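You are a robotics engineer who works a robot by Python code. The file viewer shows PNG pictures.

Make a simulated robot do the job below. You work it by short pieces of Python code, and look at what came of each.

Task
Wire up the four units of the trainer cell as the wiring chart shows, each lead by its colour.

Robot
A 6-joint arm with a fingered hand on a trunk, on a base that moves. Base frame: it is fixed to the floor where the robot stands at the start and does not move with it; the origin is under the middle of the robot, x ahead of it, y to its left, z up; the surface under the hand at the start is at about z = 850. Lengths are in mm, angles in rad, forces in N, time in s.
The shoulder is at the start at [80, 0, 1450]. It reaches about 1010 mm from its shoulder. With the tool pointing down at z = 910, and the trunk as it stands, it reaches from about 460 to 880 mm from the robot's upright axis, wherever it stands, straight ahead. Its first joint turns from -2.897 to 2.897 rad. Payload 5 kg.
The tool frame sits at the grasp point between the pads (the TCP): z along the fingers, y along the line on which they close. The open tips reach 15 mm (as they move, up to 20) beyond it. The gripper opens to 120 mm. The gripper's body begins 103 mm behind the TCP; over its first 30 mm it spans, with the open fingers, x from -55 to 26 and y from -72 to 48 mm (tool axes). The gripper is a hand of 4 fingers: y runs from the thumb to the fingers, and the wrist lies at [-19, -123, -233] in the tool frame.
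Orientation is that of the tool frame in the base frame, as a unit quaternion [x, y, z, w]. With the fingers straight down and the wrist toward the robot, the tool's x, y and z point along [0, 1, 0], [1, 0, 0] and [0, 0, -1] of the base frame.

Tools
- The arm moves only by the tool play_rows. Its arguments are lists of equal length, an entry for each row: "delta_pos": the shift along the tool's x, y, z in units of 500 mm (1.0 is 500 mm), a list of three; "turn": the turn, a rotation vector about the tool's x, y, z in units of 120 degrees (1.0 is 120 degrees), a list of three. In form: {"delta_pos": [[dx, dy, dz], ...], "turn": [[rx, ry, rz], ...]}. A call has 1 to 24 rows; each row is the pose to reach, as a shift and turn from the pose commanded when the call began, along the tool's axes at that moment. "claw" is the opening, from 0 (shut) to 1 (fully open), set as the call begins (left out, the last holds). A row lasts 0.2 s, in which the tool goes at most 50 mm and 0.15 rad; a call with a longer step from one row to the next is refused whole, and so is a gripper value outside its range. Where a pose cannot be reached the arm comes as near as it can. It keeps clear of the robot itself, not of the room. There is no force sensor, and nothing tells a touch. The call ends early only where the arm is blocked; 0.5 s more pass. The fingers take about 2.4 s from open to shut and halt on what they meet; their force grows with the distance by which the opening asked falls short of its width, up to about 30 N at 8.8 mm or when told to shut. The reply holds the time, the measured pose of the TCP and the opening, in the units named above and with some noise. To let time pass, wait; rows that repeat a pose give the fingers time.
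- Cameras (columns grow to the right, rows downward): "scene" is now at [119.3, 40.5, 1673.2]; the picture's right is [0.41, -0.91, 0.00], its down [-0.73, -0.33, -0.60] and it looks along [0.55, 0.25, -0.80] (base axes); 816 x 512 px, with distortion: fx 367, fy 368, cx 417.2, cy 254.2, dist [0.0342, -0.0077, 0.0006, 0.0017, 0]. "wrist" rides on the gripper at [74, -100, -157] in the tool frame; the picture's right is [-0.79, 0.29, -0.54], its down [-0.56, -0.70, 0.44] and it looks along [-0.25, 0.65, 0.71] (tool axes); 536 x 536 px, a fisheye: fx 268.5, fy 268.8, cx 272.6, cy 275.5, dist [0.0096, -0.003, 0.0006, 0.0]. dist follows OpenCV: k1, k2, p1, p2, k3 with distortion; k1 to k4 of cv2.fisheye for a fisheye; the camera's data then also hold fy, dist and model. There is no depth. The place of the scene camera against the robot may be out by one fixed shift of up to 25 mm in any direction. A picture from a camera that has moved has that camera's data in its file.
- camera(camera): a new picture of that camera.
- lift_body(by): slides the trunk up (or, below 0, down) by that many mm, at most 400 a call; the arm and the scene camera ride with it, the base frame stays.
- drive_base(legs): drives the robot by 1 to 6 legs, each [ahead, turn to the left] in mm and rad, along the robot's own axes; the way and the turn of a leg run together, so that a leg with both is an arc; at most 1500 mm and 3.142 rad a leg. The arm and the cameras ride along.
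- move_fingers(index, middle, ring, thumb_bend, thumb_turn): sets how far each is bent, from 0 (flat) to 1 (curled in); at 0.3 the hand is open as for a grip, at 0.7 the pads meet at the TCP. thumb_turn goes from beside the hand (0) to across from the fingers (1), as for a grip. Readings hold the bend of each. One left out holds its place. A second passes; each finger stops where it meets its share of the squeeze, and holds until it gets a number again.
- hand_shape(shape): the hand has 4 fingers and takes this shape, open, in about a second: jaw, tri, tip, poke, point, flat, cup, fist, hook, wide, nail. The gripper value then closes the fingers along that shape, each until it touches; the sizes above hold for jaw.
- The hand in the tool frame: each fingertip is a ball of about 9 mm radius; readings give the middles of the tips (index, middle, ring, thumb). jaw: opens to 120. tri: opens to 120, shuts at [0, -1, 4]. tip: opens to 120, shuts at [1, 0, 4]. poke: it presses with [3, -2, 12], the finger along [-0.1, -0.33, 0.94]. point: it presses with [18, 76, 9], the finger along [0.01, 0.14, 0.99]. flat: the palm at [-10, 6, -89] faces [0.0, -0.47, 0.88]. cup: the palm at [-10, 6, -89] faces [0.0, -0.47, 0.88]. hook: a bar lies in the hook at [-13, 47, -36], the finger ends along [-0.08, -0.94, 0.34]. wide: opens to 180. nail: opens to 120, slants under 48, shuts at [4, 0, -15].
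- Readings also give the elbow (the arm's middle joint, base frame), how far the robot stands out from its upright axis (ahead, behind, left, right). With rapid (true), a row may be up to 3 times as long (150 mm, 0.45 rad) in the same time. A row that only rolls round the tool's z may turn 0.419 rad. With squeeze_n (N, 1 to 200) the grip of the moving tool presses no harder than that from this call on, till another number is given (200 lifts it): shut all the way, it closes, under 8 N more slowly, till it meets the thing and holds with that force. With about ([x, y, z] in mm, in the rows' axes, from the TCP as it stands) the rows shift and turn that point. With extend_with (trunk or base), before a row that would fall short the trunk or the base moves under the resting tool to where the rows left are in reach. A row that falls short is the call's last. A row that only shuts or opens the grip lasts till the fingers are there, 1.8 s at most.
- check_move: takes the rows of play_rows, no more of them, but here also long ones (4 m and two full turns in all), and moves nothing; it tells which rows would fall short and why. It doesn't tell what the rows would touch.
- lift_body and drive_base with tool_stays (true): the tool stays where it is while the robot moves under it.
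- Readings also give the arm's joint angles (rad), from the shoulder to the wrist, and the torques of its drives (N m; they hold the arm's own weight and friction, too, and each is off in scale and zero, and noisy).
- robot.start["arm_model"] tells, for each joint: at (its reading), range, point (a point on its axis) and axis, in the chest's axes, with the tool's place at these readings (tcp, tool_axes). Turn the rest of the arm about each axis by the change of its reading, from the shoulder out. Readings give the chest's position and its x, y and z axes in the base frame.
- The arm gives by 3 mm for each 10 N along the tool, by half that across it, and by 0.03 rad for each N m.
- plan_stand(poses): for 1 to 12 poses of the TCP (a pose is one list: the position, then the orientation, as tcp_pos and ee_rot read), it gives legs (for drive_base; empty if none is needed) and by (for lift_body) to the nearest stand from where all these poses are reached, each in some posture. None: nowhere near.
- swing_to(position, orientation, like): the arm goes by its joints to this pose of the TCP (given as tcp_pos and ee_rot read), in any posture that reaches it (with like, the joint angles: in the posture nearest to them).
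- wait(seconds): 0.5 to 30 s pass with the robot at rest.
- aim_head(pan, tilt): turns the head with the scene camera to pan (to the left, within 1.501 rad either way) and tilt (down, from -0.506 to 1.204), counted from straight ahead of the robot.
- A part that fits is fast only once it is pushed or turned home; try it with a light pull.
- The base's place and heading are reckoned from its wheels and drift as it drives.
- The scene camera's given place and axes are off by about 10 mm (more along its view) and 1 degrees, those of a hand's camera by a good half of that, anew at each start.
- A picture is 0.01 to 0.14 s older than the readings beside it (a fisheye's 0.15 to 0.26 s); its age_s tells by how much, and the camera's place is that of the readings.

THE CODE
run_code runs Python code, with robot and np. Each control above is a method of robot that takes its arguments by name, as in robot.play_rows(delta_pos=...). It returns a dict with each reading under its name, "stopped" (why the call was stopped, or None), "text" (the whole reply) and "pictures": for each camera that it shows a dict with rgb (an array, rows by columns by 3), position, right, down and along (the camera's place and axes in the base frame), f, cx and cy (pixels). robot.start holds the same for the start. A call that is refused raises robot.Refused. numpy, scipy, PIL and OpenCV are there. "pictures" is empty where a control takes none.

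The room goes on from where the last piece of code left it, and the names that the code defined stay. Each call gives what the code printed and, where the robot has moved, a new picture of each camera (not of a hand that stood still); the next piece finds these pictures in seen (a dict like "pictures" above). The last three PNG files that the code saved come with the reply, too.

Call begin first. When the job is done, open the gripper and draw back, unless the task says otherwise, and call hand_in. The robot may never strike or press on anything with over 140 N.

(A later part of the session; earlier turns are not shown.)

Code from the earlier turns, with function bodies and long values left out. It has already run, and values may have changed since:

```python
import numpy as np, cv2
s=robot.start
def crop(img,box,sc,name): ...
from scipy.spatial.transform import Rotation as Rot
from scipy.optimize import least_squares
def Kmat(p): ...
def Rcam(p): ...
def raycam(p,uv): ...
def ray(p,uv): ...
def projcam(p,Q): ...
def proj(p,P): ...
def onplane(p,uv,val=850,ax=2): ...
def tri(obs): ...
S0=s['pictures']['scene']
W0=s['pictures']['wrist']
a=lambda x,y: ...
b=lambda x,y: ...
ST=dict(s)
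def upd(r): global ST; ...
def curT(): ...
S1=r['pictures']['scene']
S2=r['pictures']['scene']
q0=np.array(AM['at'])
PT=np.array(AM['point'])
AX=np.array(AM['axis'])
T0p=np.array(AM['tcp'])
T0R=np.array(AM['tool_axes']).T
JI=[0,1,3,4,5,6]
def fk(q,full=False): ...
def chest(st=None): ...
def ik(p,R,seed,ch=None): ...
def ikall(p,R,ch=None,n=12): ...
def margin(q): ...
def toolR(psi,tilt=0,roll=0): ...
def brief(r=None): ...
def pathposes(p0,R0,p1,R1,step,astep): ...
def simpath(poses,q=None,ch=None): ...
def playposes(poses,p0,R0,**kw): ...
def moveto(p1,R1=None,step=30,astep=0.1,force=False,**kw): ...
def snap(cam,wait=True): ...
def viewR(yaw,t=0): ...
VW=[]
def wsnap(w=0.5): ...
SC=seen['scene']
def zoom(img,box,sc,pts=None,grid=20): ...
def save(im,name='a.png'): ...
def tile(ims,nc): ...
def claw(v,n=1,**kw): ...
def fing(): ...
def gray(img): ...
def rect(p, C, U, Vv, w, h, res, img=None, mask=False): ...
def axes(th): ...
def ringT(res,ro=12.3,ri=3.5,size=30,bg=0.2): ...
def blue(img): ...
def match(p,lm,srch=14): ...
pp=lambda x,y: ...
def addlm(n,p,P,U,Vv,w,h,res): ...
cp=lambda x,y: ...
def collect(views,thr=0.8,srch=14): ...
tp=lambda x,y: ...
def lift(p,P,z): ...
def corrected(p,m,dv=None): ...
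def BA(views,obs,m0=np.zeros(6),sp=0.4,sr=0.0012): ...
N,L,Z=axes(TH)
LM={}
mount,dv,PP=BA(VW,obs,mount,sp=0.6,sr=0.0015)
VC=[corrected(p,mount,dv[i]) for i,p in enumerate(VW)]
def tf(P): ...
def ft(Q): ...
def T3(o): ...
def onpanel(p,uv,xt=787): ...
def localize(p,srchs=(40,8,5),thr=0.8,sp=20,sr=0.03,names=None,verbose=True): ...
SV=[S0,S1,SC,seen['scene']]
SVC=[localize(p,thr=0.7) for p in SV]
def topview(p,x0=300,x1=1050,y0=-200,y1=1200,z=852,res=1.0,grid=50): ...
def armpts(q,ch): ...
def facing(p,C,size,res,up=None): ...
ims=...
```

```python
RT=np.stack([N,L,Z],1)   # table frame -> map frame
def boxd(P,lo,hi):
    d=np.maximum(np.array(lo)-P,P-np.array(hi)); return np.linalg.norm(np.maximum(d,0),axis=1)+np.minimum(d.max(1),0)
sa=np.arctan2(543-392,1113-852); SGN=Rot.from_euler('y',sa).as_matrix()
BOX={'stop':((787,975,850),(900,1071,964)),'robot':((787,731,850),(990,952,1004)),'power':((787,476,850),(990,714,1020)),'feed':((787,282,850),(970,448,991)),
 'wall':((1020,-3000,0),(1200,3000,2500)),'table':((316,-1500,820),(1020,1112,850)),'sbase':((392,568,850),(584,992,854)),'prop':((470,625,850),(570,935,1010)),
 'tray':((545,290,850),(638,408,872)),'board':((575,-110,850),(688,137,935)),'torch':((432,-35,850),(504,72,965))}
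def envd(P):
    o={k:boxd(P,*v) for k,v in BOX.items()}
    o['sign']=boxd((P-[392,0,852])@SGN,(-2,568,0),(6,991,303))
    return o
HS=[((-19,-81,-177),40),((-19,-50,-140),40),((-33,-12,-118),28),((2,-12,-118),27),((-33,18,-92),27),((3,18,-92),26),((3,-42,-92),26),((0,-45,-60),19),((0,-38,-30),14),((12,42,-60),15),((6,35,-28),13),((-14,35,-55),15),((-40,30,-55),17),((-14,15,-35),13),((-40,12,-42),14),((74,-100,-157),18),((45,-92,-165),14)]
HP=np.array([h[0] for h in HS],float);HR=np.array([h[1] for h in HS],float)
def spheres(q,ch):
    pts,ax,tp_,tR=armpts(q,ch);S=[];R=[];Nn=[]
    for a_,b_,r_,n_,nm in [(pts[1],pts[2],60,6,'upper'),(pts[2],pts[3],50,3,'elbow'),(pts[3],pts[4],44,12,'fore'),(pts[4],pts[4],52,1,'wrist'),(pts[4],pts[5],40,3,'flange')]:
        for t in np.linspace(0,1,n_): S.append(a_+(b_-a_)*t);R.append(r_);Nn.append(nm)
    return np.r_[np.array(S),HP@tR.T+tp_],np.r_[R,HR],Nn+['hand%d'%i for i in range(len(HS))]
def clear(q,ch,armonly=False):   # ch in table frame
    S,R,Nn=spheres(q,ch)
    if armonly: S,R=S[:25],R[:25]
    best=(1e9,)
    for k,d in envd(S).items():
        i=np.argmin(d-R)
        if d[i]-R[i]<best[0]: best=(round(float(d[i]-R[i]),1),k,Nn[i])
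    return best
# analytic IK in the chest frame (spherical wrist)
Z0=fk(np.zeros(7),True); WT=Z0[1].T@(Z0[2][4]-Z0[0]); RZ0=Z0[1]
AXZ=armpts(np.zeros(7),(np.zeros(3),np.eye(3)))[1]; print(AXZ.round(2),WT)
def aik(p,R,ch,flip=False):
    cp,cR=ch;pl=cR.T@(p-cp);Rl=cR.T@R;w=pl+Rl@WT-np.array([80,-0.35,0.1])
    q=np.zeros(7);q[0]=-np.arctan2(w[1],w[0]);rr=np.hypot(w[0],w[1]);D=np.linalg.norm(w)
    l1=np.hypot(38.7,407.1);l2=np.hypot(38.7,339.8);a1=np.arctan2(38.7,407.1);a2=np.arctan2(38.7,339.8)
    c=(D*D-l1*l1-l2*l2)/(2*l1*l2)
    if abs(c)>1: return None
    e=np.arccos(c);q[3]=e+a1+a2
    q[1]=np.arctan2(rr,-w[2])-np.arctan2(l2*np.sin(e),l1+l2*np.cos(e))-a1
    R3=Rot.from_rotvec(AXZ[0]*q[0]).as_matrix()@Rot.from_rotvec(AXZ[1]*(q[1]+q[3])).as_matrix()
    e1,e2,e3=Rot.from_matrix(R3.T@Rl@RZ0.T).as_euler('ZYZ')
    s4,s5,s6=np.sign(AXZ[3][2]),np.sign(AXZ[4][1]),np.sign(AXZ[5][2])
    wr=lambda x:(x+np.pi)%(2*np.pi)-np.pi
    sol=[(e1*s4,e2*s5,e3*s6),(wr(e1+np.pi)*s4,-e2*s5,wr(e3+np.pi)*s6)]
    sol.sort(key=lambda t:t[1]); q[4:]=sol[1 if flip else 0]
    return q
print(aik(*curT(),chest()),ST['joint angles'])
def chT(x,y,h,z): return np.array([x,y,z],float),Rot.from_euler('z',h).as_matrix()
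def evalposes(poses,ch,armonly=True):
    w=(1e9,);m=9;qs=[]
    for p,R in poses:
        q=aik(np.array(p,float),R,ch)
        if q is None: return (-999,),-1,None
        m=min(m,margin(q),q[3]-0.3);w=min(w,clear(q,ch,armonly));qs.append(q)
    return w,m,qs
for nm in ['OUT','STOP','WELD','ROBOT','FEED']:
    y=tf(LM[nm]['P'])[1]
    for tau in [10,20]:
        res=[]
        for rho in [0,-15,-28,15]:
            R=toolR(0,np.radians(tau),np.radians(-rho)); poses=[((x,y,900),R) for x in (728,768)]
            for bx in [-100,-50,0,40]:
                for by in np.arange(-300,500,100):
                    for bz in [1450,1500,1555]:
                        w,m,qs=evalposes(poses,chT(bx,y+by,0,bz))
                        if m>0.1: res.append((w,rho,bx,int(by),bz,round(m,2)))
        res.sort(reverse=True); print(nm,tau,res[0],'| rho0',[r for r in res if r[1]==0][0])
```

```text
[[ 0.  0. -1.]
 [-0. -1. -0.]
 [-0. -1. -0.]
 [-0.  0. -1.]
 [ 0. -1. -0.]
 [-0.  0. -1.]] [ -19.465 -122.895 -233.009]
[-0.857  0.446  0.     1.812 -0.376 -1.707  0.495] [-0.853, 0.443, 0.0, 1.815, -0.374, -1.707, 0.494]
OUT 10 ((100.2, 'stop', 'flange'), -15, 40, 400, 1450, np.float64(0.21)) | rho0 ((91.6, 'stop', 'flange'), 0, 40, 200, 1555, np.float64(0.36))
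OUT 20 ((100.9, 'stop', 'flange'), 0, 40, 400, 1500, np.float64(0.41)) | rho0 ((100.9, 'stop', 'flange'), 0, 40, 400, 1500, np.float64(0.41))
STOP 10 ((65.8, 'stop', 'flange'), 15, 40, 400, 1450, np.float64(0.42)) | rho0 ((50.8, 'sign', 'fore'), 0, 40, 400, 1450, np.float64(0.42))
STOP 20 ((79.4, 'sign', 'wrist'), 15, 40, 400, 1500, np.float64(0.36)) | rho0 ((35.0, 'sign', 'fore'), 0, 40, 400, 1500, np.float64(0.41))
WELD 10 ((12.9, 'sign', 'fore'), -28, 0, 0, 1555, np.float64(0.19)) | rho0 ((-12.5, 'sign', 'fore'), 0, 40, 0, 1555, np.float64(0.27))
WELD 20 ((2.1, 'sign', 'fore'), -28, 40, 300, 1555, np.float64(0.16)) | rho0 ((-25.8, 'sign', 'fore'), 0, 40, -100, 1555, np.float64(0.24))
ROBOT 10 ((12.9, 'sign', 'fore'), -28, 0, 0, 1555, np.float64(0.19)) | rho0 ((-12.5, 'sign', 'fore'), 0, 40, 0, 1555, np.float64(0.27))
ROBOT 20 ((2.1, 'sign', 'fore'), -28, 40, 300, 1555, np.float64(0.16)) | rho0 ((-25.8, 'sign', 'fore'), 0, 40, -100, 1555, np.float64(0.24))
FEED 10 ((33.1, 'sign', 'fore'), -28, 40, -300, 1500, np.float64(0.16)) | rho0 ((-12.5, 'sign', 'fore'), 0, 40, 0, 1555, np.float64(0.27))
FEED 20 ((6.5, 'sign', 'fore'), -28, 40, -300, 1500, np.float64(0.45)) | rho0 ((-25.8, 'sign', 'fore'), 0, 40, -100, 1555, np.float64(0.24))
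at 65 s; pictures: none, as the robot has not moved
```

```python
for nm in ['WELD','ROBOT','FEED','SENSE','VOLTS']:
    y=tf(LM[nm]['P'])[1]
    for tau in [15]:
        for rho in [0,-28,-45,-60]:
            res=[]
            R=toolR(0,np.radians(tau),np.radians(-rho)); poses=[((x,y,900),R) for x in (728,768)]
            for bx in [-50,0,40]:
                for by in np.arange(-600,100,100):
                    for bz in [1400,1450,1500,1555]:
                        w,m,qs=evalposes(poses,chT(bx,y+by,0.3,bz))
                        if m>0.1: res.append((w,rho,bx,int(by),bz,round(float(m),2)))
            res.sort(reverse=True); print(nm,tau,res[:1],(R@WT).round())
print('left side')
for nm in ['OUT','STOP','WELD','ROBOT','FEED','SENSE']:
    y=tf(LM[nm]['P'])[1]
    for tau in [15,25]:
        res=[]
        R=toolR(0,np.radians(tau),0); poses=[((x,y,900),R) for x in (728,768)]
        for bx in [600,680]:
            for by in [1430,1530]:
                for bz in [1350,1400,1450,1500,1555]:
                    w,m,qs=evalposes(poses,chT(bx,by,-np.pi/2,bz))
                    if m>0.1: res.append((w,bx,int(by),bz,round(float(m),2)))
        res.sort(reverse=True); print(nm,tau,res[:2])
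```

```text
WELD 15 [((-16.0, 'sign', 'fore'), 0, 40, -100, 1555, 0.14)] [-79. 123. 220.]
WELD 15 [((4.2, 'sign', 'fore'), -28, 0, -100, 1555, 0.29)] [-79.   5. 252.]
WELD 15 [((-0.2, 'sign', 'fore'), -45, 0, -200, 1555, 0.13)] [-79. -69. 242.]
WELD 15 [((-23.1, 'sign', 'fore'), -60, 40, 0, 1555, 0.29)] [ -79. -129.  216.]
ROBOT 15 [((-16.0, 'sign', 'fore'), 0, 40, -100, 1555, 0.14)] [-79. 123. 220.]
ROBOT 15 [((4.2, 'sign', 'fore'), -28, 0, -100, 1555, 0.29)] [-79.   5. 252.]
ROBOT 15 [((-0.2, 'sign', 'fore'), -45, 0, -200, 1555, 0.13)] [-79. -69. 242.]
ROBOT 15 [((26.1, 'sign', 'fore'), -60, 40, -500, 1400, 0.41)] [ -79. -129.  216.]
FEED 15 [((-16.0, 'sign', 'fore'), 0, 40, -100, 1555, 0.14)] [-79. 123. 220.]
FEED 15 [((19.0, 'sign', 'fore'), -28, 40, -400, 1400, 0.36)] [-79.   5. 252.]
FEED 15 [((59.9, 'power', 'flange'), -45, 40, -300, 1555, 0.31)] [-79. -69. 242.]
FEED 15 [((51.1, 'power', 'flange'), -60, 40, 0, 1555, 0.29)] [ -79. -129.  216.]
SENSE 15 [((-16.0, 'sign', 'fore'), 0, 40, -100, 1555, 0.14)] [-79. 123. 220.]
SENSE 15 [((62.4, 'sign', 'fore'), -28, 40, -400, 1400, 0.36)] [-79.   5. 252.]
SENSE 15 [((63.3, 'power', 'flange'), -45, 40, -100, 1555, 0.61)] [-79. -69. 242.]
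SENSE 15 [((64.1, 'feed', 'flange'), -60, 40, 0, 1555, 0.29)] [ -79. -129.  216.]
VOLTS 15 [((40.1, 'sign', 'fore'), 0, 40, -200, 1450, 0.28)] [-79. 123. 220.]
VOLTS 15 [((85.5, 'feed', 'flange'), -28, 40, 0, 1555, 0.65)] [-79.   5. 252.]
VOLTS 15 [((78.2, 'feed', 'flange'), -45, 40, 0, 1555, 0.56)] [-79. -69. 242.]
VOLTS 15 [((64.1, 'feed', 'flange'), -60, 40, 0, 1555, 0.29)] [ -79. -129.  216.]
left side
OUT 15 [((96.1, 'stop', 'flange'), 680, 1530, 1450, 0.49), ((96.1, 'stop', 'flange'), 680, 1530, 1400, 0.37)]
OUT 25 [((106.1, 'stop', 'flange'), 680, 1530, 1400, 0.41), ((106.1, 'stop', 'flange'), 680, 1530, 1350, 0.3)]
STOP 15 [((58.1, 'sign', 'wrist'), 680, 1530, 1555, 1.05), ((58.1, 'sign', 'wrist'), 680, 1530, 1500, 0.89)]
STOP 25 [((26.0, 'sign', 'wrist'), 680, 1530, 1555, 1.04), ((26.0, 'sign', 'wrist'), 680, 1530, 1500, 0.9)]
WELD 15 [((48.4, 'sign', 'wrist'), 680, 1530, 1555, 0.62), ((48.4, 'sign', 'wrist'), 680, 1430, 1555, 1.07)]
WELD 25 [((11.5, 'sign', 'wrist'), 680, 1530, 1555, 0.51), ((11.5, 'sign', 'wrist'), 680, 1530, 1500, 0.76)]
ROBOT 15 [((48.4, 'sign', 'wrist'), 680, 1430, 1555, 0.65), ((48.3, 'sign', 'wrist'), 680, 1530, 1450, 0.41)]
ROBOT 25 [((11.5, 'sign', 'wrist'), 680, 1530, 1450, 0.28), ((11.5, 'sign', 'wrist'), 680, 1530, 1400, 0.53)]
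FEED 15 [((48.3, 'sign', 'wrist'), 680, 1430, 1450, 0.24), ((48.3, 'sign', 'wrist'), 680, 1430, 1400, 0.49)]
FEED 25 [((11.5, 'sign', 'wrist'), 680, 1430, 1400, 0.39), ((11.5, 'sign', 'wrist'), 680, 1430, 1350, 0.57)]
SENSE 15 []
SENSE 25 []
at 65 s; pictures: none, as the robot has not moved
```

```python
ok=moveto((560,250,1200),viewR(0.6,0.0)); 
ok=moveto((560,150,1200),viewR(2.2,0.1)); brief()
w1=wsnap(); w1=corrected(w1,mount)
save(zoom(w1['rgb'],(0,0,536,536),2))
print(ST['stands out'])
```

```text
NOT FEASIBLE
[-0.37  0.38  0.    2.11  0.2  -1.86 -0.2 ] 0.0
[-0.33  0.39  0.    2.1   0.28 -1.87 -0.28] 0.0
[-0.29  0.4   0.    2.08  0.37 -1.89 -0.36] 0.0
[-0.26  0.41  0.    2.06  0.45 -1.9  -0.44] 0.0
[-0.22  0.42  0.    2.03  0.53 -1.92 -0.52] 0.0
[-0.19  0.43  0.    2.    0.6  -1.95 -0.59] 0.0
[-0.17  0.45  0.    1.97  0.66 -1.97 -0.67] 0.0
[-0.15  0.47  0.    1.93  0.72 -2.01 -0.75] 0.0
[-0.12  0.47  0.    1.9   0.78 -2.01 -0.83] 6.9
[-0.1   0.48  0.    1.87  0.84 -2.01 -0.91] 15.0
[-0.08  0.48  0.    1.84  0.89 -2.01 -0.99] 24.1
[-0.06  0.48  0.    1.81  0.93 -2.01 -1.07] 34.0
[-0.05  0.48  0.    1.78  0.96 -2.01 -1.14] 44.6
[-0.03  0.48  0.    1.76  0.99 -2.01 -1.22] 55.9
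[-0.02  0.48  0.    1.74  1.02 -2.01 -1.29] 67.8
[-0.01  0.48  0.    1.72  1.04 -2.01 -1.36] 80.1
[-0.01  0.48  0.    1.71  1.05 -2.01 -1.44] 92.8
t 66.9 tcp [559.1, 252.7, 1200.2] q [-0.41, 0.379, 0.0, 2.119, 0.11, -1.857, -0.117] grip 14.1 base [-1.1, -0.3, -0.003] chest z 1548.1
[624.0, 296.0, 338.0, 338.0]
at 67 s; pictures: scene, wrist, a.png
```

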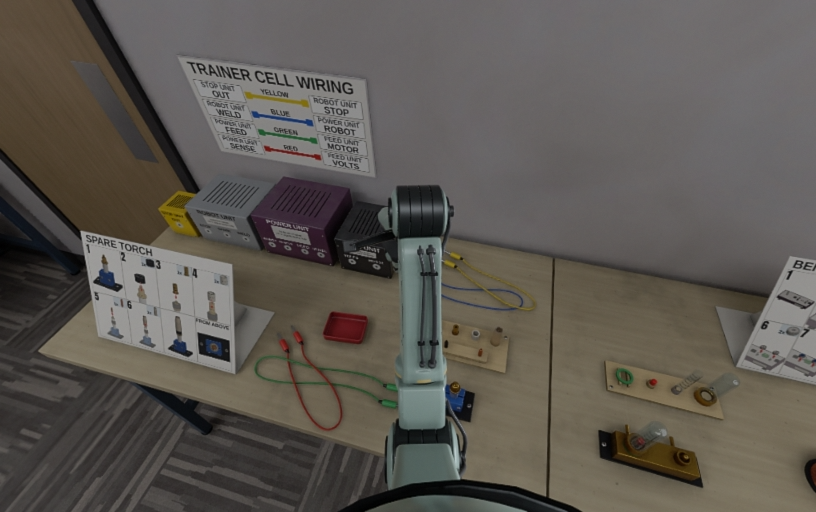

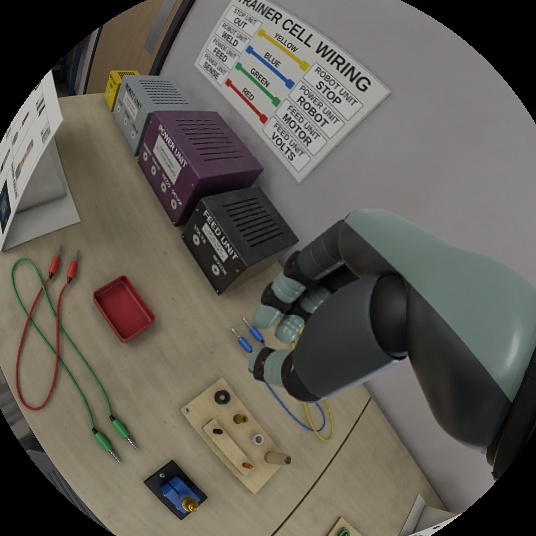

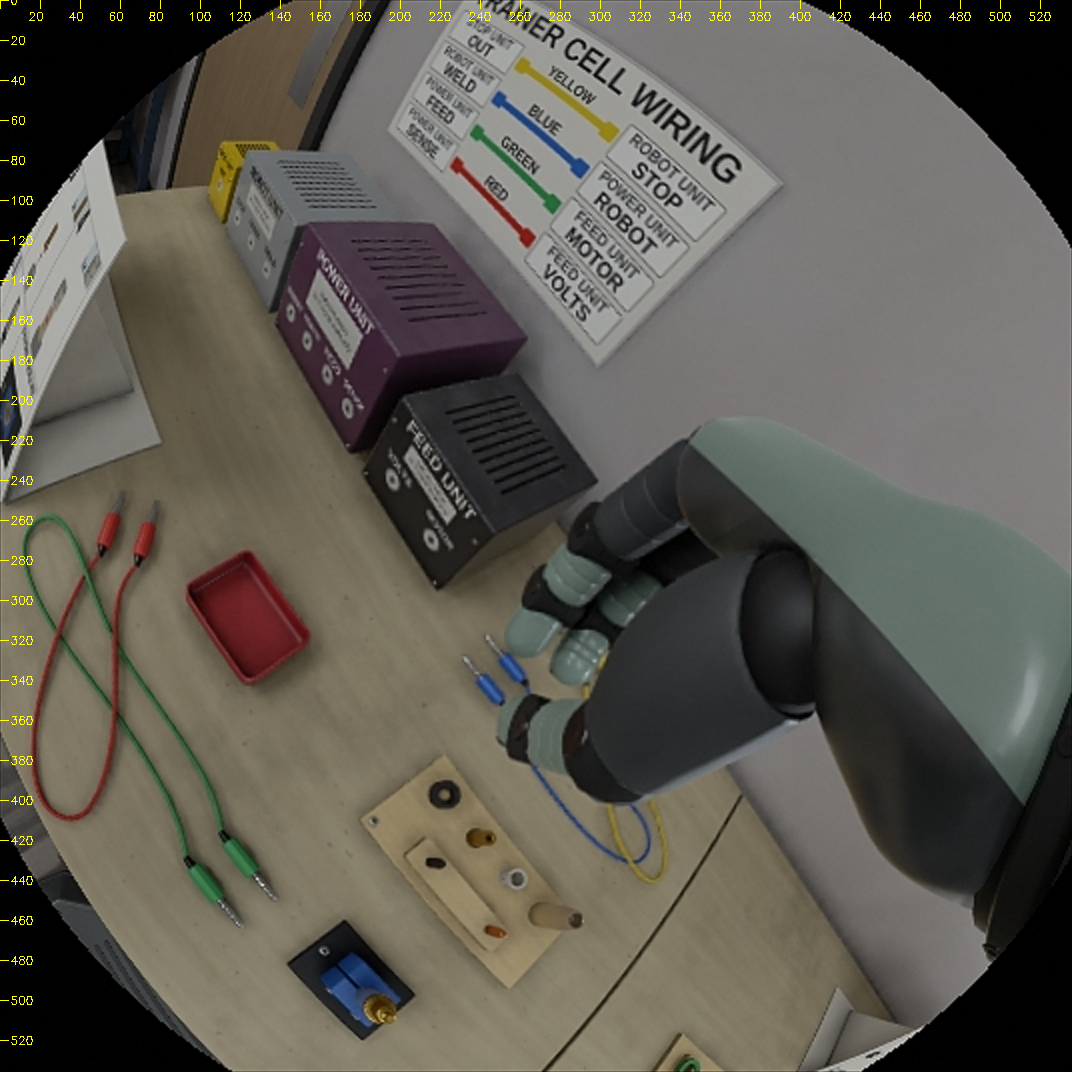

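```python
ok=moveto((540,220,1060),viewR(0.9,0.1))
ok=moveto((500,220,1050),viewR(2.3,0.15)); brief()
w1=wsnap(); w1=corrected(w1,mount)
save(zoom(w1['rgb'],(0,0,536,536),2))
```

```text
NOT FEASIBLE
[-0.21  0.12  0.    1.94  0.52 -1.5  -0.68] 0.0
[-0.19  0.14  0.    1.91  0.58 -1.55 -0.77] 0.0
[-0.17  0.17  0.    1.88  0.64 -1.6  -0.86] 0.0
[-0.16  0.19  0.    1.84  0.69 -1.65 -0.95] 0.0
[-0.15  0.22  0.    1.8   0.73 -1.7  -1.03] 0.0
[-0.15  0.24  0.    1.76  0.76 -1.75 -1.11] 0.0
[-0.14  0.27  0.    1.72  0.79 -1.8  -1.19] 0.0
[-0.15  0.3   0.    1.68  0.82 -1.85 -1.26] 0.0
[-0.15  0.33  0.    1.63  0.83 -1.9  -1.34] 0.0
[-0.16  0.35  0.    1.58  0.85 -1.95 -1.41] 0.0
[-0.17  0.38  0.    1.54  0.85 -2.   -1.49] 0.0
[-0.18  0.39  0.    1.51  0.85 -2.01 -1.56] 10.9
[-0.19  0.39  0.    1.49  0.85 -2.01 -1.63] 23.1
[-0.2   0.4   0.    1.46  0.85 -2.01 -1.71] 35.4
t 68.8 tcp [540.3, 217.5, 1058.3] q [-0.227, 0.099, 0.0, 1.976, 0.445, -1.461, -0.583] grip 14.1 base [-1.1, -0.3, -0.003] chest z 1547.9
at 69 s; pictures: scene, wrist, a.png
```

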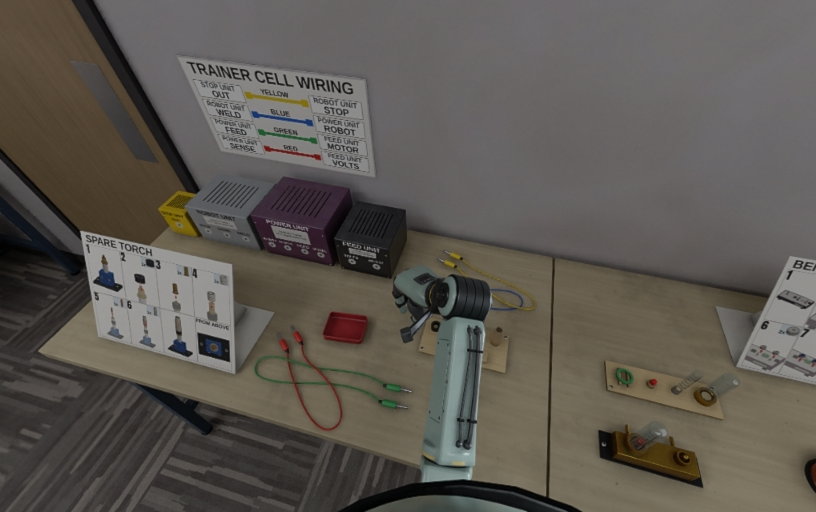

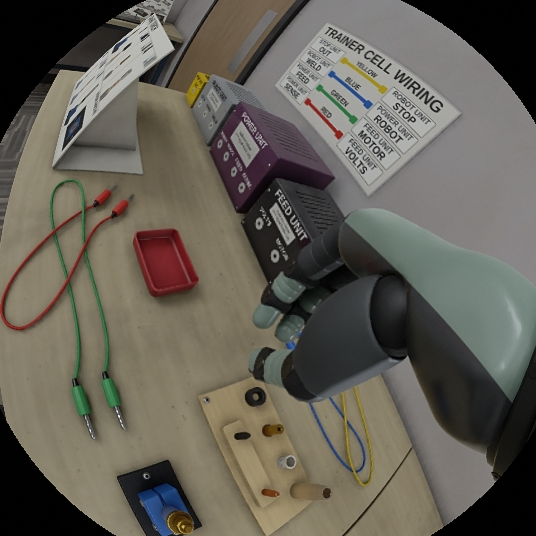

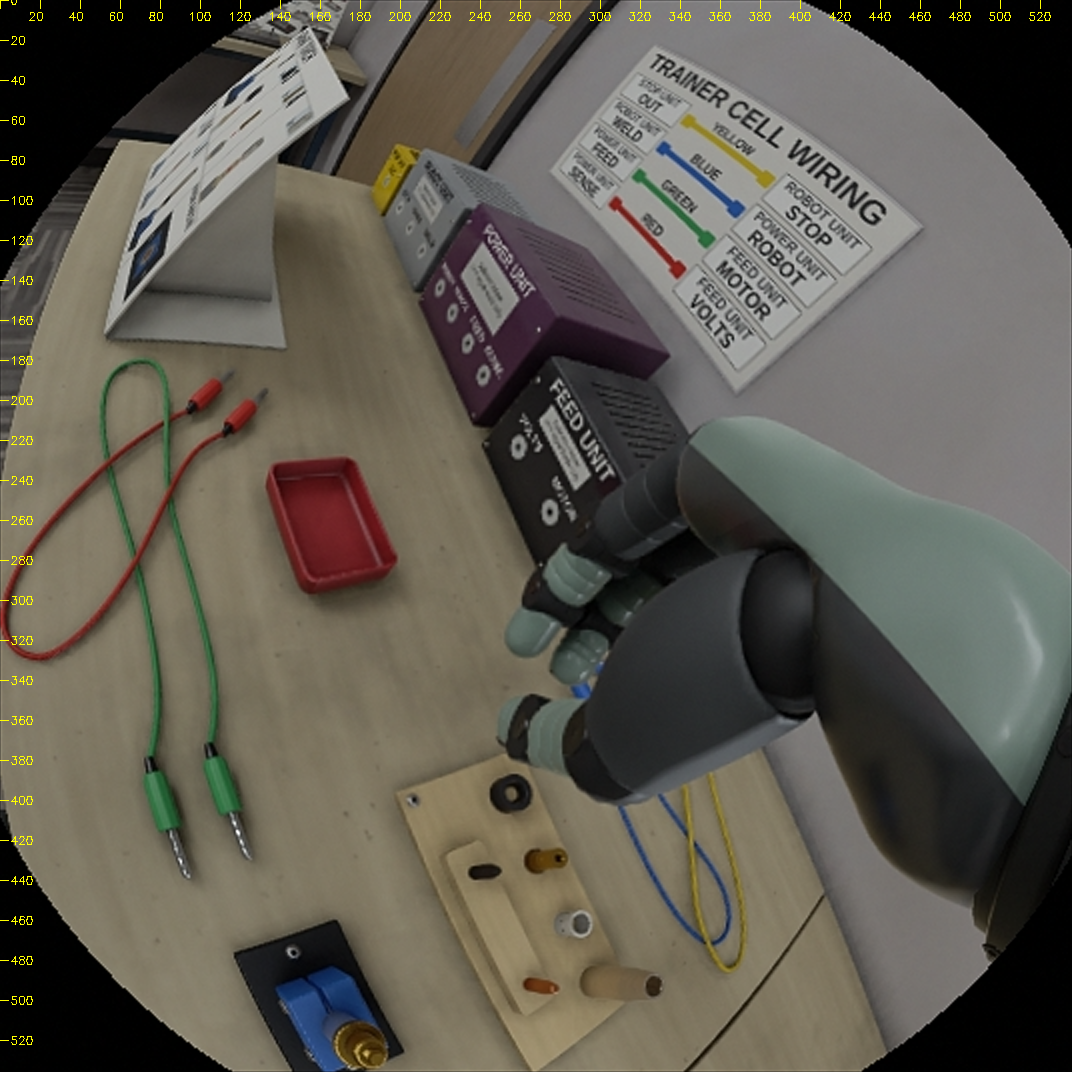

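```python
w2=w1
ok=moveto((470,220,1030),viewR(1.75,0.25)); brief()
w1=wsnap(); w1=corrected(w1,mount)
save(zoom(w1['rgb'],(0,0,536,536),2))
save(tile([topview(w1,380,560,110,550,854,0.3),topview(w2,380,560,110,550,854,0.3)],1),'b.png')
```

```text
t 71.5 tcp [471.5, 218.1, 1032.0] q [-0.108, 0.178, 0.0, 1.721, 0.937, -1.827, -1.356] grip 14.1 base [-1.1, -0.3, -0.003] chest z 1547.9
at 72 s; pictures: scene, wrist, a.png, b.png
```

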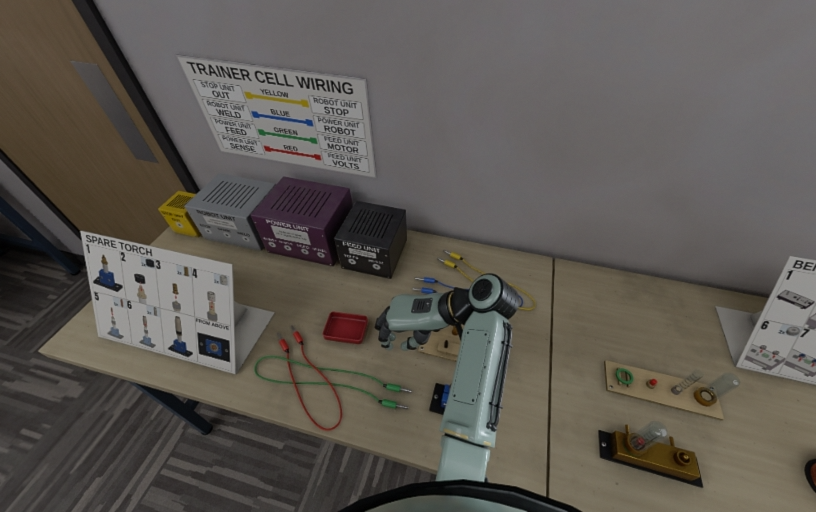

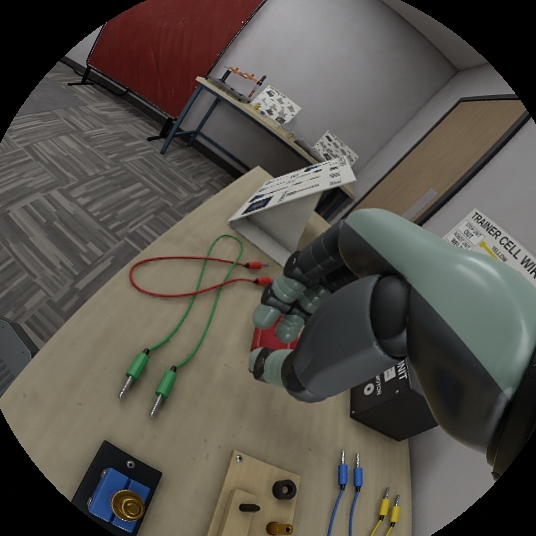

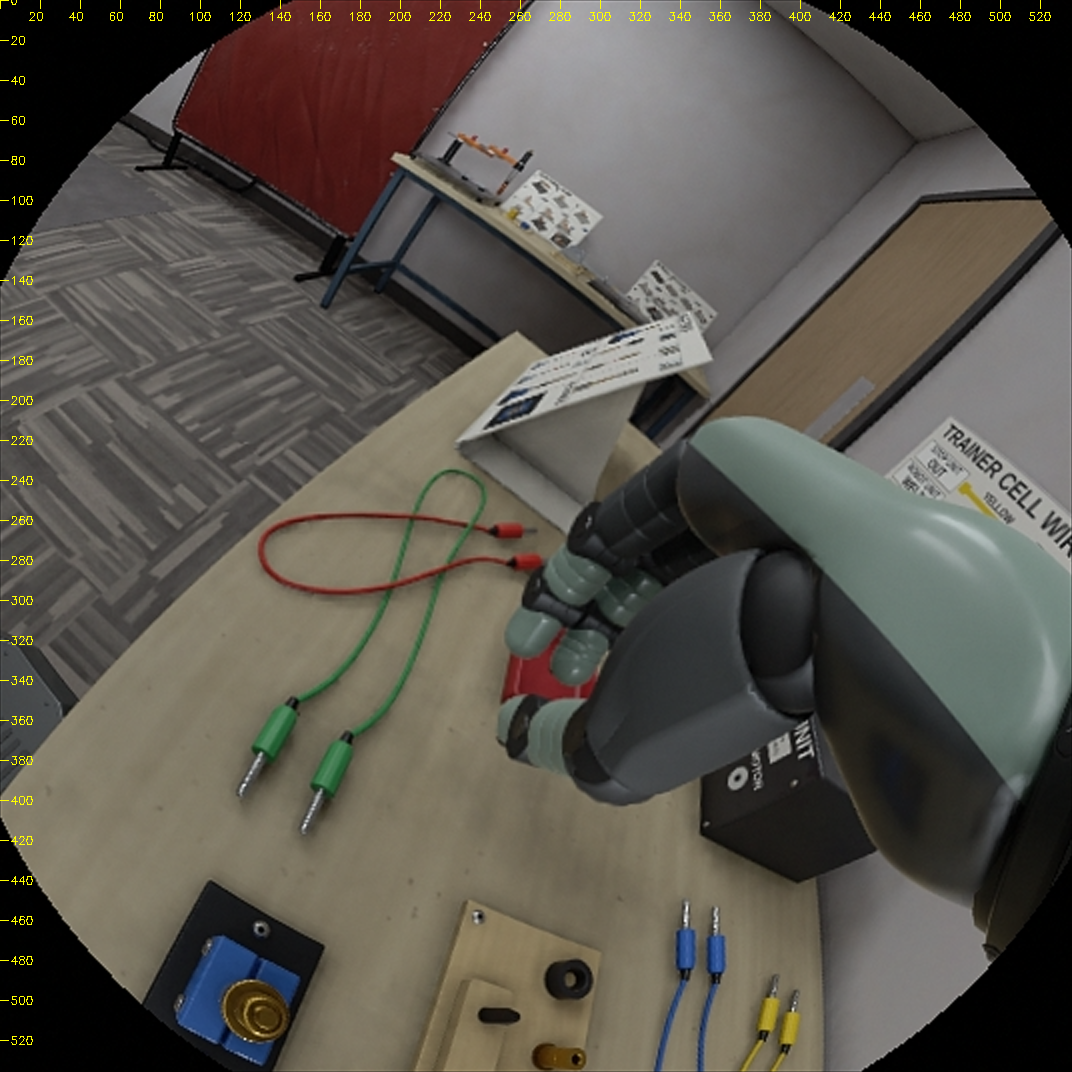

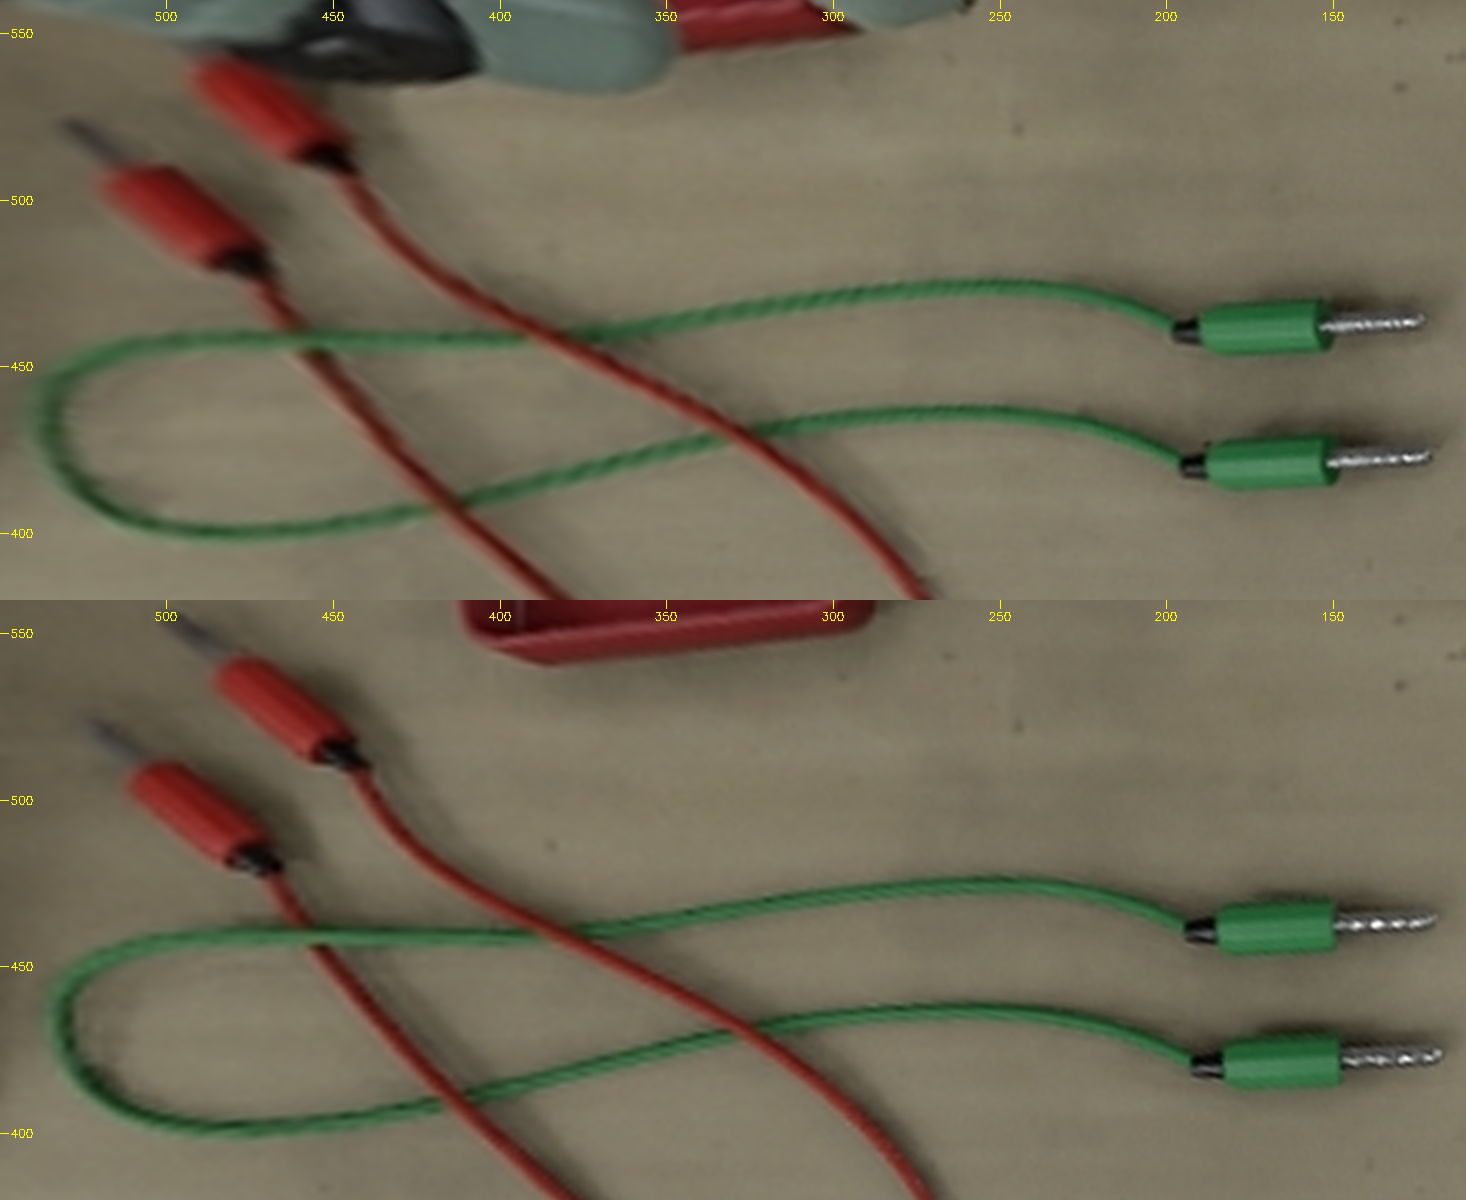

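```python
hm=np.array([8,19,9.5,0.010,0.0064,0.0097])
S2c=corrected(S2,hm)
for n,p,uv in [('left foot',SVC[2],(247,417)),('right foot',S2c,(362,433)),('next foot',S2c,(383,411)),('far table foot',SVC[1],(131,215)),('far table foot2',SVC[2],(167,250))]: print(n,tf(onplane(p,uv,0)))
for n,p,uv in [('far table corner',SVC[1],(373,27)),('far table corner',SVC[2],(107,133))]: print(n,tf(onplane(p,uv,850)))
W0c=corrected(W0,mount)
for uv in [(168,510),(172,490),(200,465),(235,461),(275,475),(292,505)]: print('base',onplane(W0c,uv,250))
def viewT(psi,t=0,rho=0): return RT@toolR(psi,t,rho)
moveto((520,200,1050),viewR(0.5,0.1))
moveto((700,100,1060),viewR(-0.1,0.0)); brief()
w3=localize(corrected(wsnap(),mount),(10,5),sp=1,sr=0.003)
moveto((720,-20,1050),viewR(0.0,0.0)); brief()
w4=corrected(wsnap(),mount)
save(tile([topview(w4,720,1000,-220,240,854,0.35),topview(w3,720,1000,-220,240,854,0.35)],1),'b.png')
```

```text
left foot [ 373.86  1062.341    0.   ]
right foot [ 384.156 -117.268    0.   ]
next foot [ 368.163 -231.238    0.   ]
far table foot [-693.877 2399.738    0.   ]
far table foot2 [ 960.861 2373.634    0.   ]
far table corner [ 955.642 2178.968  850.   ]
far table corner [1001.524 2263.715  850.   ]
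base [-20.411 341.211 250.   ]
base [ 67.812 357.438 250.   ]
base [211.364 291.863 250.   ]
base [282.138 154.642 250.   ]
base [277.999 -59.543 250.   ]
base [ 151.572 -207.231  250.   ]
t 77.0 tcp [702.9, 100.1, 1058.3] q [-0.185, 0.368, 0.0, 1.637, -0.176, -1.377, 0.255] grip 14.1 base [-1.1, -0.3, -0.003] chest z 1548.1
loc n 2 med 0.03 out 0 d [-0.302  0.532 -0.227  1.691  1.633  0.209] sd [0.8 0.8 0.7 2.  2.  1.6]
t 79.0 tcp [716.7, -19.9, 1050.8] q [0.077, 0.382, 0.0, 1.597, 0.047, -1.335, -0.07] grip 14.1 base [-1.1, -0.3, -0.003] chest z 1549.1
at 80 s; pictures: scene, wrist, b.png
```

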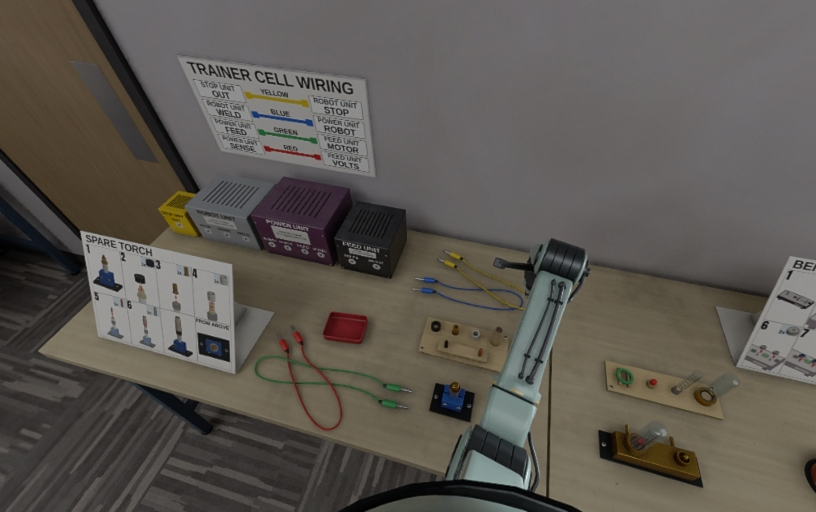

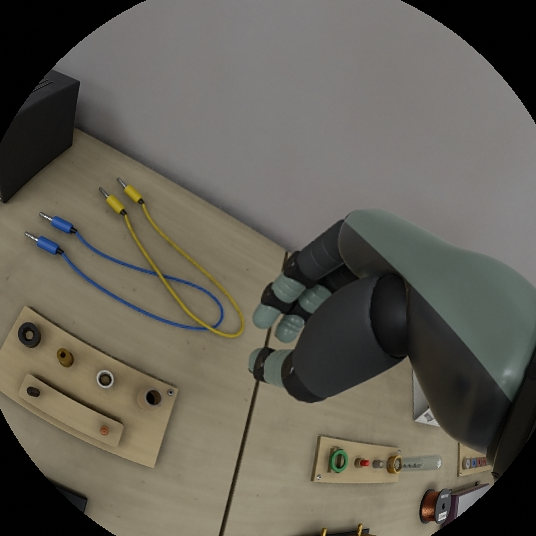

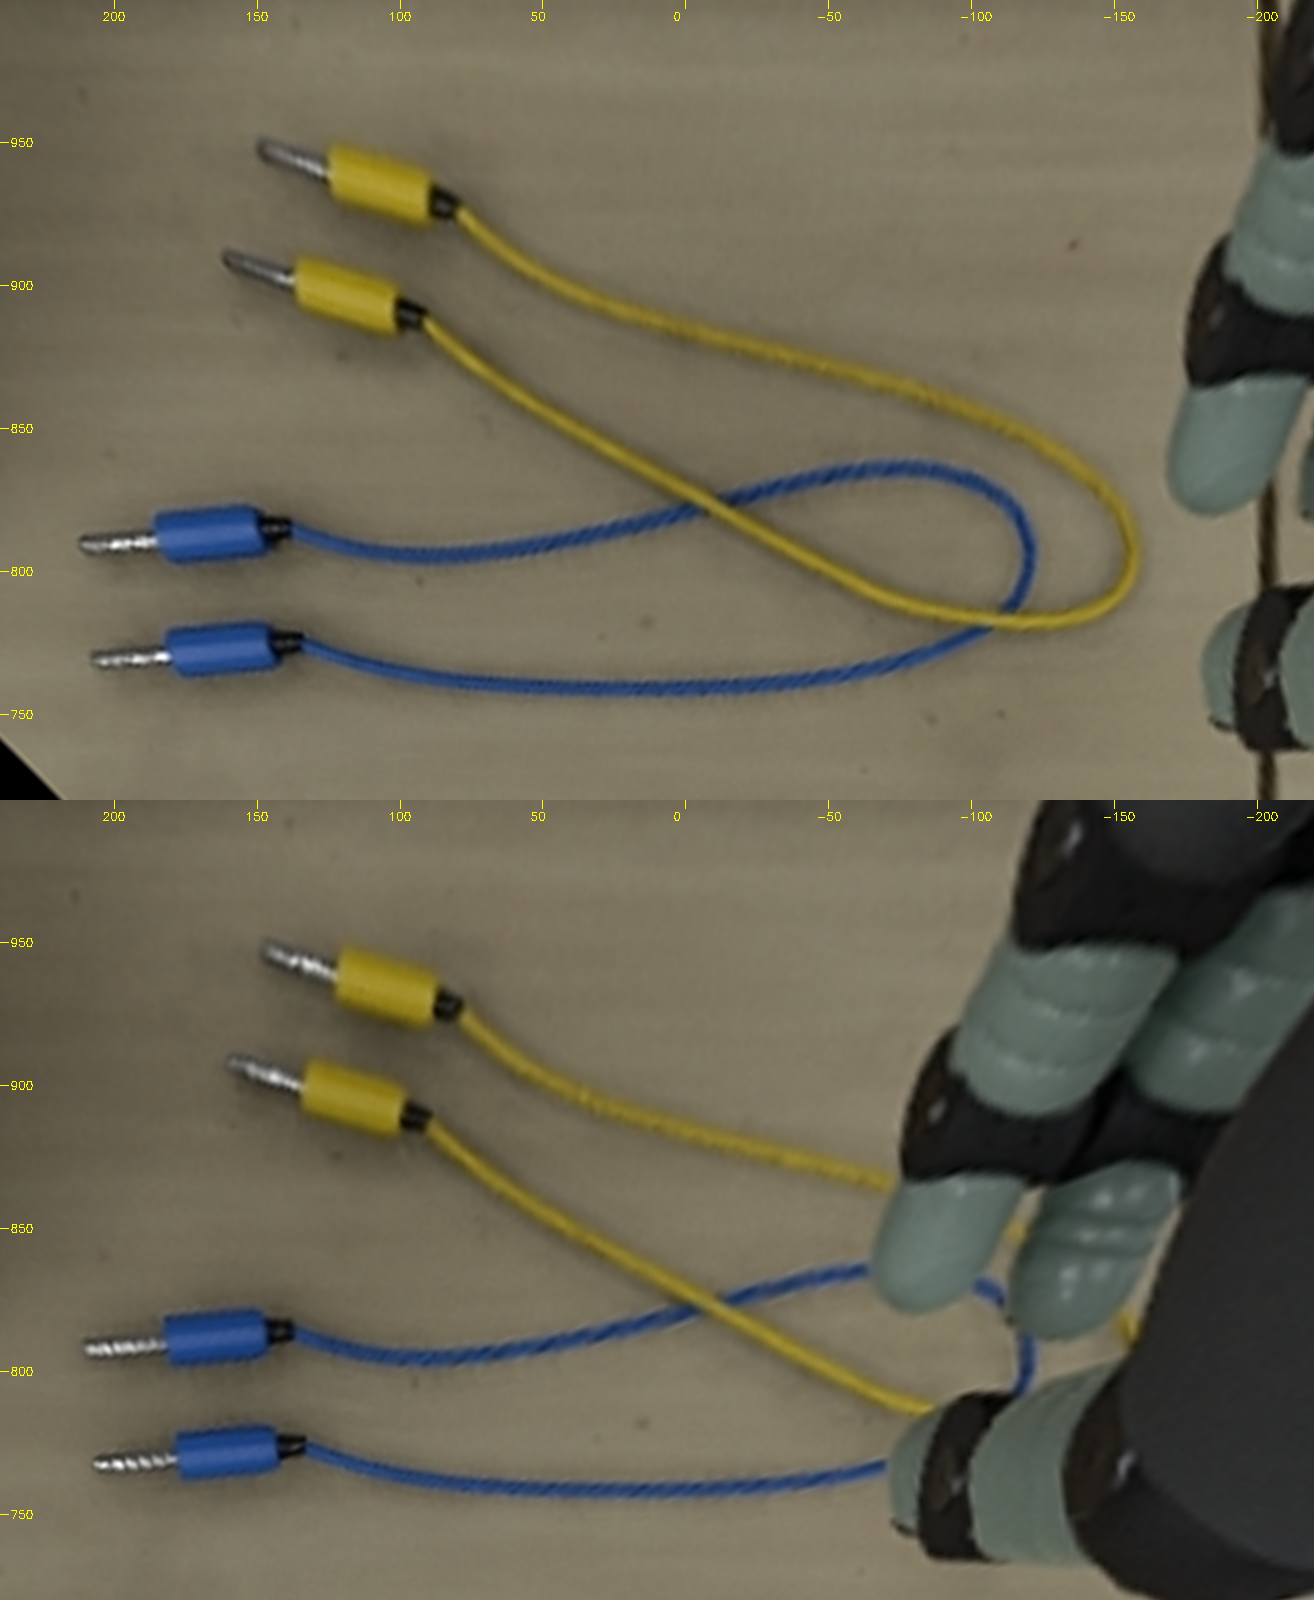

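```python
# ---- everything from here on in the table frame
for n,lm in LM.items(): lm['P']=tf(lm['P']);lm['U']=tf(lm['U']);lm['V']=tf(lm['V'])
def xf(p,R,t):
    q=dict(p);q['position']=R@p['position']+t
    for k in('right','down','along'): q[k]=R@p[k]
    return q
VCt=[xf(p,RT.T,np.zeros(3)) for p in VC]; w4t=xf(w4,RT.T,np.zeros(3)); w3t=xf(w3,RT.T,np.zeros(3)); SVt=[xf(p,RT.T,np.zeros(3)) for p in SVC]
TF=[RT.T.copy(),np.zeros(3)]      # table <- odom
N,L,Z=np.eye(3)
for n in ['g1','g2','b1','b2','r1','r2']: LM.pop(n,None)
def curT():
    R=Rot.from_quat(ST['ee_rot']).as_matrix(); return TF[0]@np.array(ST['tcp_pos'],float)+TF[1],TF[0]@R
def chest(st=None):
    st=st or ST
    return TF[0]@np.array(st['chest position'],float)+TF[1],TF[0]@np.array(st['chest axes'],float).T
def basepose():
    cp,cR=chest(); return np.array([cp[0],cp[1],np.arctan2(cR[1,0],cR[0,0]),cp[2]])
def angles(R):
    e=Rot.from_matrix(R@np.diag([1,-1,-1.])).as_euler('ZXY'); return np.degrees([e[0],-e[2],e[1]])
def TR(psi,tau=0,roll=0): return toolR(np.radians(psi),np.radians(tau),np.radians(roll))
def brief(r=None):
    r=r or ST;p,R=curT()
    print('t',r['clock'],'tcp',p.round(1),'psi,tau,roll',angles(R).round(1),'q',r['joint angles'],'grip',r['grip_width'],'base',basepose().round(2))
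    for k in r:
        if k.startswith('out of') or 'block' in k: print('  !!',k,r[k])
def wcam(w=0.5):
    if w: upd(robot.wait(seconds=w))
    raw=snap('wrist'); p=xf(corrected(raw,mount),*TF); p['raw']=raw; return p
def hcam():
    raw=snap('scene'); p=xf(corrected(raw,hm),*TF); p['raw']=raw; return p
def look(P):
    cp,cR=chest(); d=cR.T@(np.array(P,float)-cp)-np.array([60,0,230])
    pan=float(np.clip(np.arctan2(d[1],d[0]),-1.5,1.5)); tilt=float(np.clip(np.arctan2(-d[2],np.hypot(d[0],d[1])),-0.5,1.2))
    upd(robot.aim_head(pan=pan,tilt=tilt))
def checkposes(poses,minclear=12,ch=None,q=None,verbose=True):
    ch=ch or chest(); q=np.array(ST['joint angles']) if q is None else q; flip=q[5]>0; w=(1e9,);m=9;jump=0
    for p,R in poses:
        q2=aik(np.array(p,float),R,ch,flip)
        if q2 is None: print('unreachable',p); return False
        m=min(m,margin(q2),q2[3]-0.25);jump=max(jump,np.abs(q2-q).max());q=q2;w=min(w,clear(q,ch))
    ok=m>0.02 and jump<0.6 and w[0]>=minclear
    if verbose or not ok: print('check','ok' if ok else 'BAD',w,'margin %.2f jump %.2f'%(m,jump),q.round(2))
    return ok
def movepath(wps,step=30,astep=0.1,minclear=12,dry=False,hold=1,**kw):
    p0,R0=curT();poses=[];pa,Ra=p0,R0
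    for p1,R1 in wps:
        p1=np.array(p1,float);R1=Ra if R1 is None else R1
        poses+=pathposes(pa,Ra,p1,R1,step,astep);pa,Ra=p1,R1
    if not checkposes(poses,minclear,verbose=dry): return False
    if dry: return True
    return playposes(poses+[poses[-1]]*hold,p0,R0,**kw)
def moveto(p,R=None,**kw): return movepath([(p,R)],**kw)
def nudge(d,step=3,rv=None,about=None,**kw):
    # relative to the commanded pose; d, rv in table axes
    p0,R0=curT();d=np.array(d,float);rv=np.zeros(3) if rv is None else np.array(rv,float)
    n=int(max(1,np.ceil(np.linalg.norm(d)/step),np.ceil(np.linalg.norm(rv)/0.03)))
    if about is not None: kw['about']=[float(v) for v in about]
    return upd(robot.play_rows(delta_pos=[(R0.T@d*k/n/500).tolist() for k in range(1,n+1)],turn=[(R0.T@rv*k/n/np.radians(120)).tolist() for k in range(1,n+1)],**kw))
def trunk(z,**kw):
    upd(robot.lift_body(by=float(z-ST['chest position'][2]),**kw))
# extra landmarks right of the feed unit
tpt=lambda x,y,z=850:np.array([x,y,z],float)
brief()
for bx in [0,40,60]:
    for bz in [1330,1380,1430]:
        print(bx,bz,evalposes([((897,118,862),TR(74,15))],chT(bx,0,0,bz),False)[:2])
```

```text
t 79.5 tcp [ 708.8 -107.9 1050.7] psi,tau,roll [82.8  0.1 -0.1] q [0.077, 0.38, 0.0, 1.597, 0.045, -1.333, -0.07] grip 14.1 base [   0.74   -0.5    -0.12 1549.1 ]
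0 1330 ((27.0, 'table', 'hand8'), np.float64(0.4365704187717772))
0 1380 ((27.0, 'table', 'hand8'), np.float64(0.18749163559521448))
0 1430 ((-999,), -1)
40 1330 ((26.9, 'torch', 'elbow'), np.float64(0.7370721081997886))
40 1380 ((27.0, 'table', 'hand8'), np.float64(0.5949173196518862))
40 1430 ((27.0, 'table', 'hand8'), np.float64(0.38421205247335327))
60 1330 ((10.8, 'torch', 'upper'), np.float64(0.8528384426342221))
60 1380 ((27.0, 'table', 'hand8'), np.float64(0.7262301800404456))
60 1430 ((27.0, 'table', 'hand8'), np.float64(0.5531013433883702))
at 80 s; pictures: none, as the robot has not moved
```

```python
moveto((660,100,1180),TR(90,0,15)); brief()
upd(robot.drive_base(legs=[[0,0.12],[35,0]])); brief()
trunk(1420); brief()
def setTF(pics,srch=(40,8,5)):
    # refit the planar odometry correction from landmark views
    global TF
    qs=[localize(p,srch,sp=30,sr=0.03) for p in pics]; A=[];B=[];dth=[]
    for p,q in zip(pics,qs):
        if q is None: continue
        dth.append(Rot.from_matrix(Rcam(q)@Rcam(p).T).as_rotvec())
    ob=[]
    for p,q in zip(pics,qs):
        if q is None: continue
        o=[(lm['P'],m[0]) for n,lm in LM.items() for m in [match(q,lm,4)] if m and m[1]>0.82]
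        ob.append((p,np.array([a_ for a_,_ in o]),np.array([b_ for _,b_ in o])))
    c=np.mean([p['position'] for p,_,_ in ob],0)
    def G(x): R=Rot.from_rotvec(x[3:6]*1e-3).as_matrix(); return R,c+x[:3]-R@c
    def f(x):
        R,t=G(x);r=[x[2:3]/1.0,x[3:5]/1.5]
        for k,(p,P,uv) in enumerate(ob):
            d=x[6+6*k:12+6*k]
            r+=[((proj(corrected(xf(p,R,t),np.zeros(6),d*[1,1,1,1e-3,1e-3,1e-3]),P)-uv)/0.15).ravel(),d[:3]/0.6,d[3:]/1.5]
        return np.concatenate(r)
    x0=np.zeros(6+6*len(ob)); x0[5]=np.mean(dth,0)[2]*1e3; x0[:2]=np.mean([q['position']-p['position'] for p,q in zip(pics,qs) if q is not None],0)[:2]
    o=least_squares(f,x0,loss='soft_l1',f_scale=2.); R,t=G(o.x)
    print('TF step',o.x[:6],'per view',o.x[6:].reshape(-1,6).round(1).tolist())
    TF=[R@TF[0],R@TF[1]+t]
    return [corrected(xf(p,R,t),np.zeros(6),o.x[6+6*k:12+6*k]*[1,1,1,1e-3,1e-3,1e-3]) for k,(p,_,_) in enumerate(ob)]
moveto((680,230,1060),TR(105,0,10)); pA=wcam()
moveto((720,130,1030),TR(110,0,0)); pB=wcam()
pA,pB=setTF([pA,pB]); brief()
look((850,120,880))
```

```text
t 82.0 tcp [ 660.7  100.5 1179. ] psi,tau,roll [90.1 -0.1 15.2] q [-0.297, 0.59, 0.0, 1.74, -0.07, -1.955, 0.134] grip 14.1 base [  -1.21   -0.86   -0.12 1548.6 ]
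t 83.4 tcp [ 686.4  181.8 1175.4] psi,tau,roll [97.1 -0.1 15.6] q [-0.295, 0.59, 0.0, 1.738, -0.068, -1.953, 0.133] grip 14.1 base [  46.1     1.25    0.   1547.3 ]
t 85.5 tcp [ 678.4  181.1 1053.3] psi,tau,roll [97.2  0.2 15.1] q [-0.295, 0.59, 0.0, 1.74, -0.07, -1.955, 0.133] grip 14.1 base [  35.42    0.46    0.   1420.1 ]
loc n 20 med 0.05 out 0 d [ 0.826 -0.323 -0.673  1.778  1.154 -0.883] sd [0.3 0.2 0.2 0.5 0.7 0.4]
loc n 16 med 0.05 out 0 d [ 1.411 -1.106 -0.43   1.713  1.447 -1.264] sd [0.3 0.2 0.3 0.6 0.8 0.5]
TF step [ 1.079 -0.701 -0.468  1.058  0.754 -0.98 ] per view [[-0.3, 0.4, -0.3, 0.7, 0.5, 0.1], [0.3, -0.4, 0.1, 0.5, 0.4, -0.3]]
t 88.9 tcp [ 719.7  132.4 1025.2] psi,tau,roll [109.6   0.2   0.1] q [-0.143, 0.454, 0.0, 1.808, 0.122, -1.627, -0.152] grip 14.1 base [  34.73    0.1     0.   1419.82]
at 90 s; pictures: scene, wrist
```

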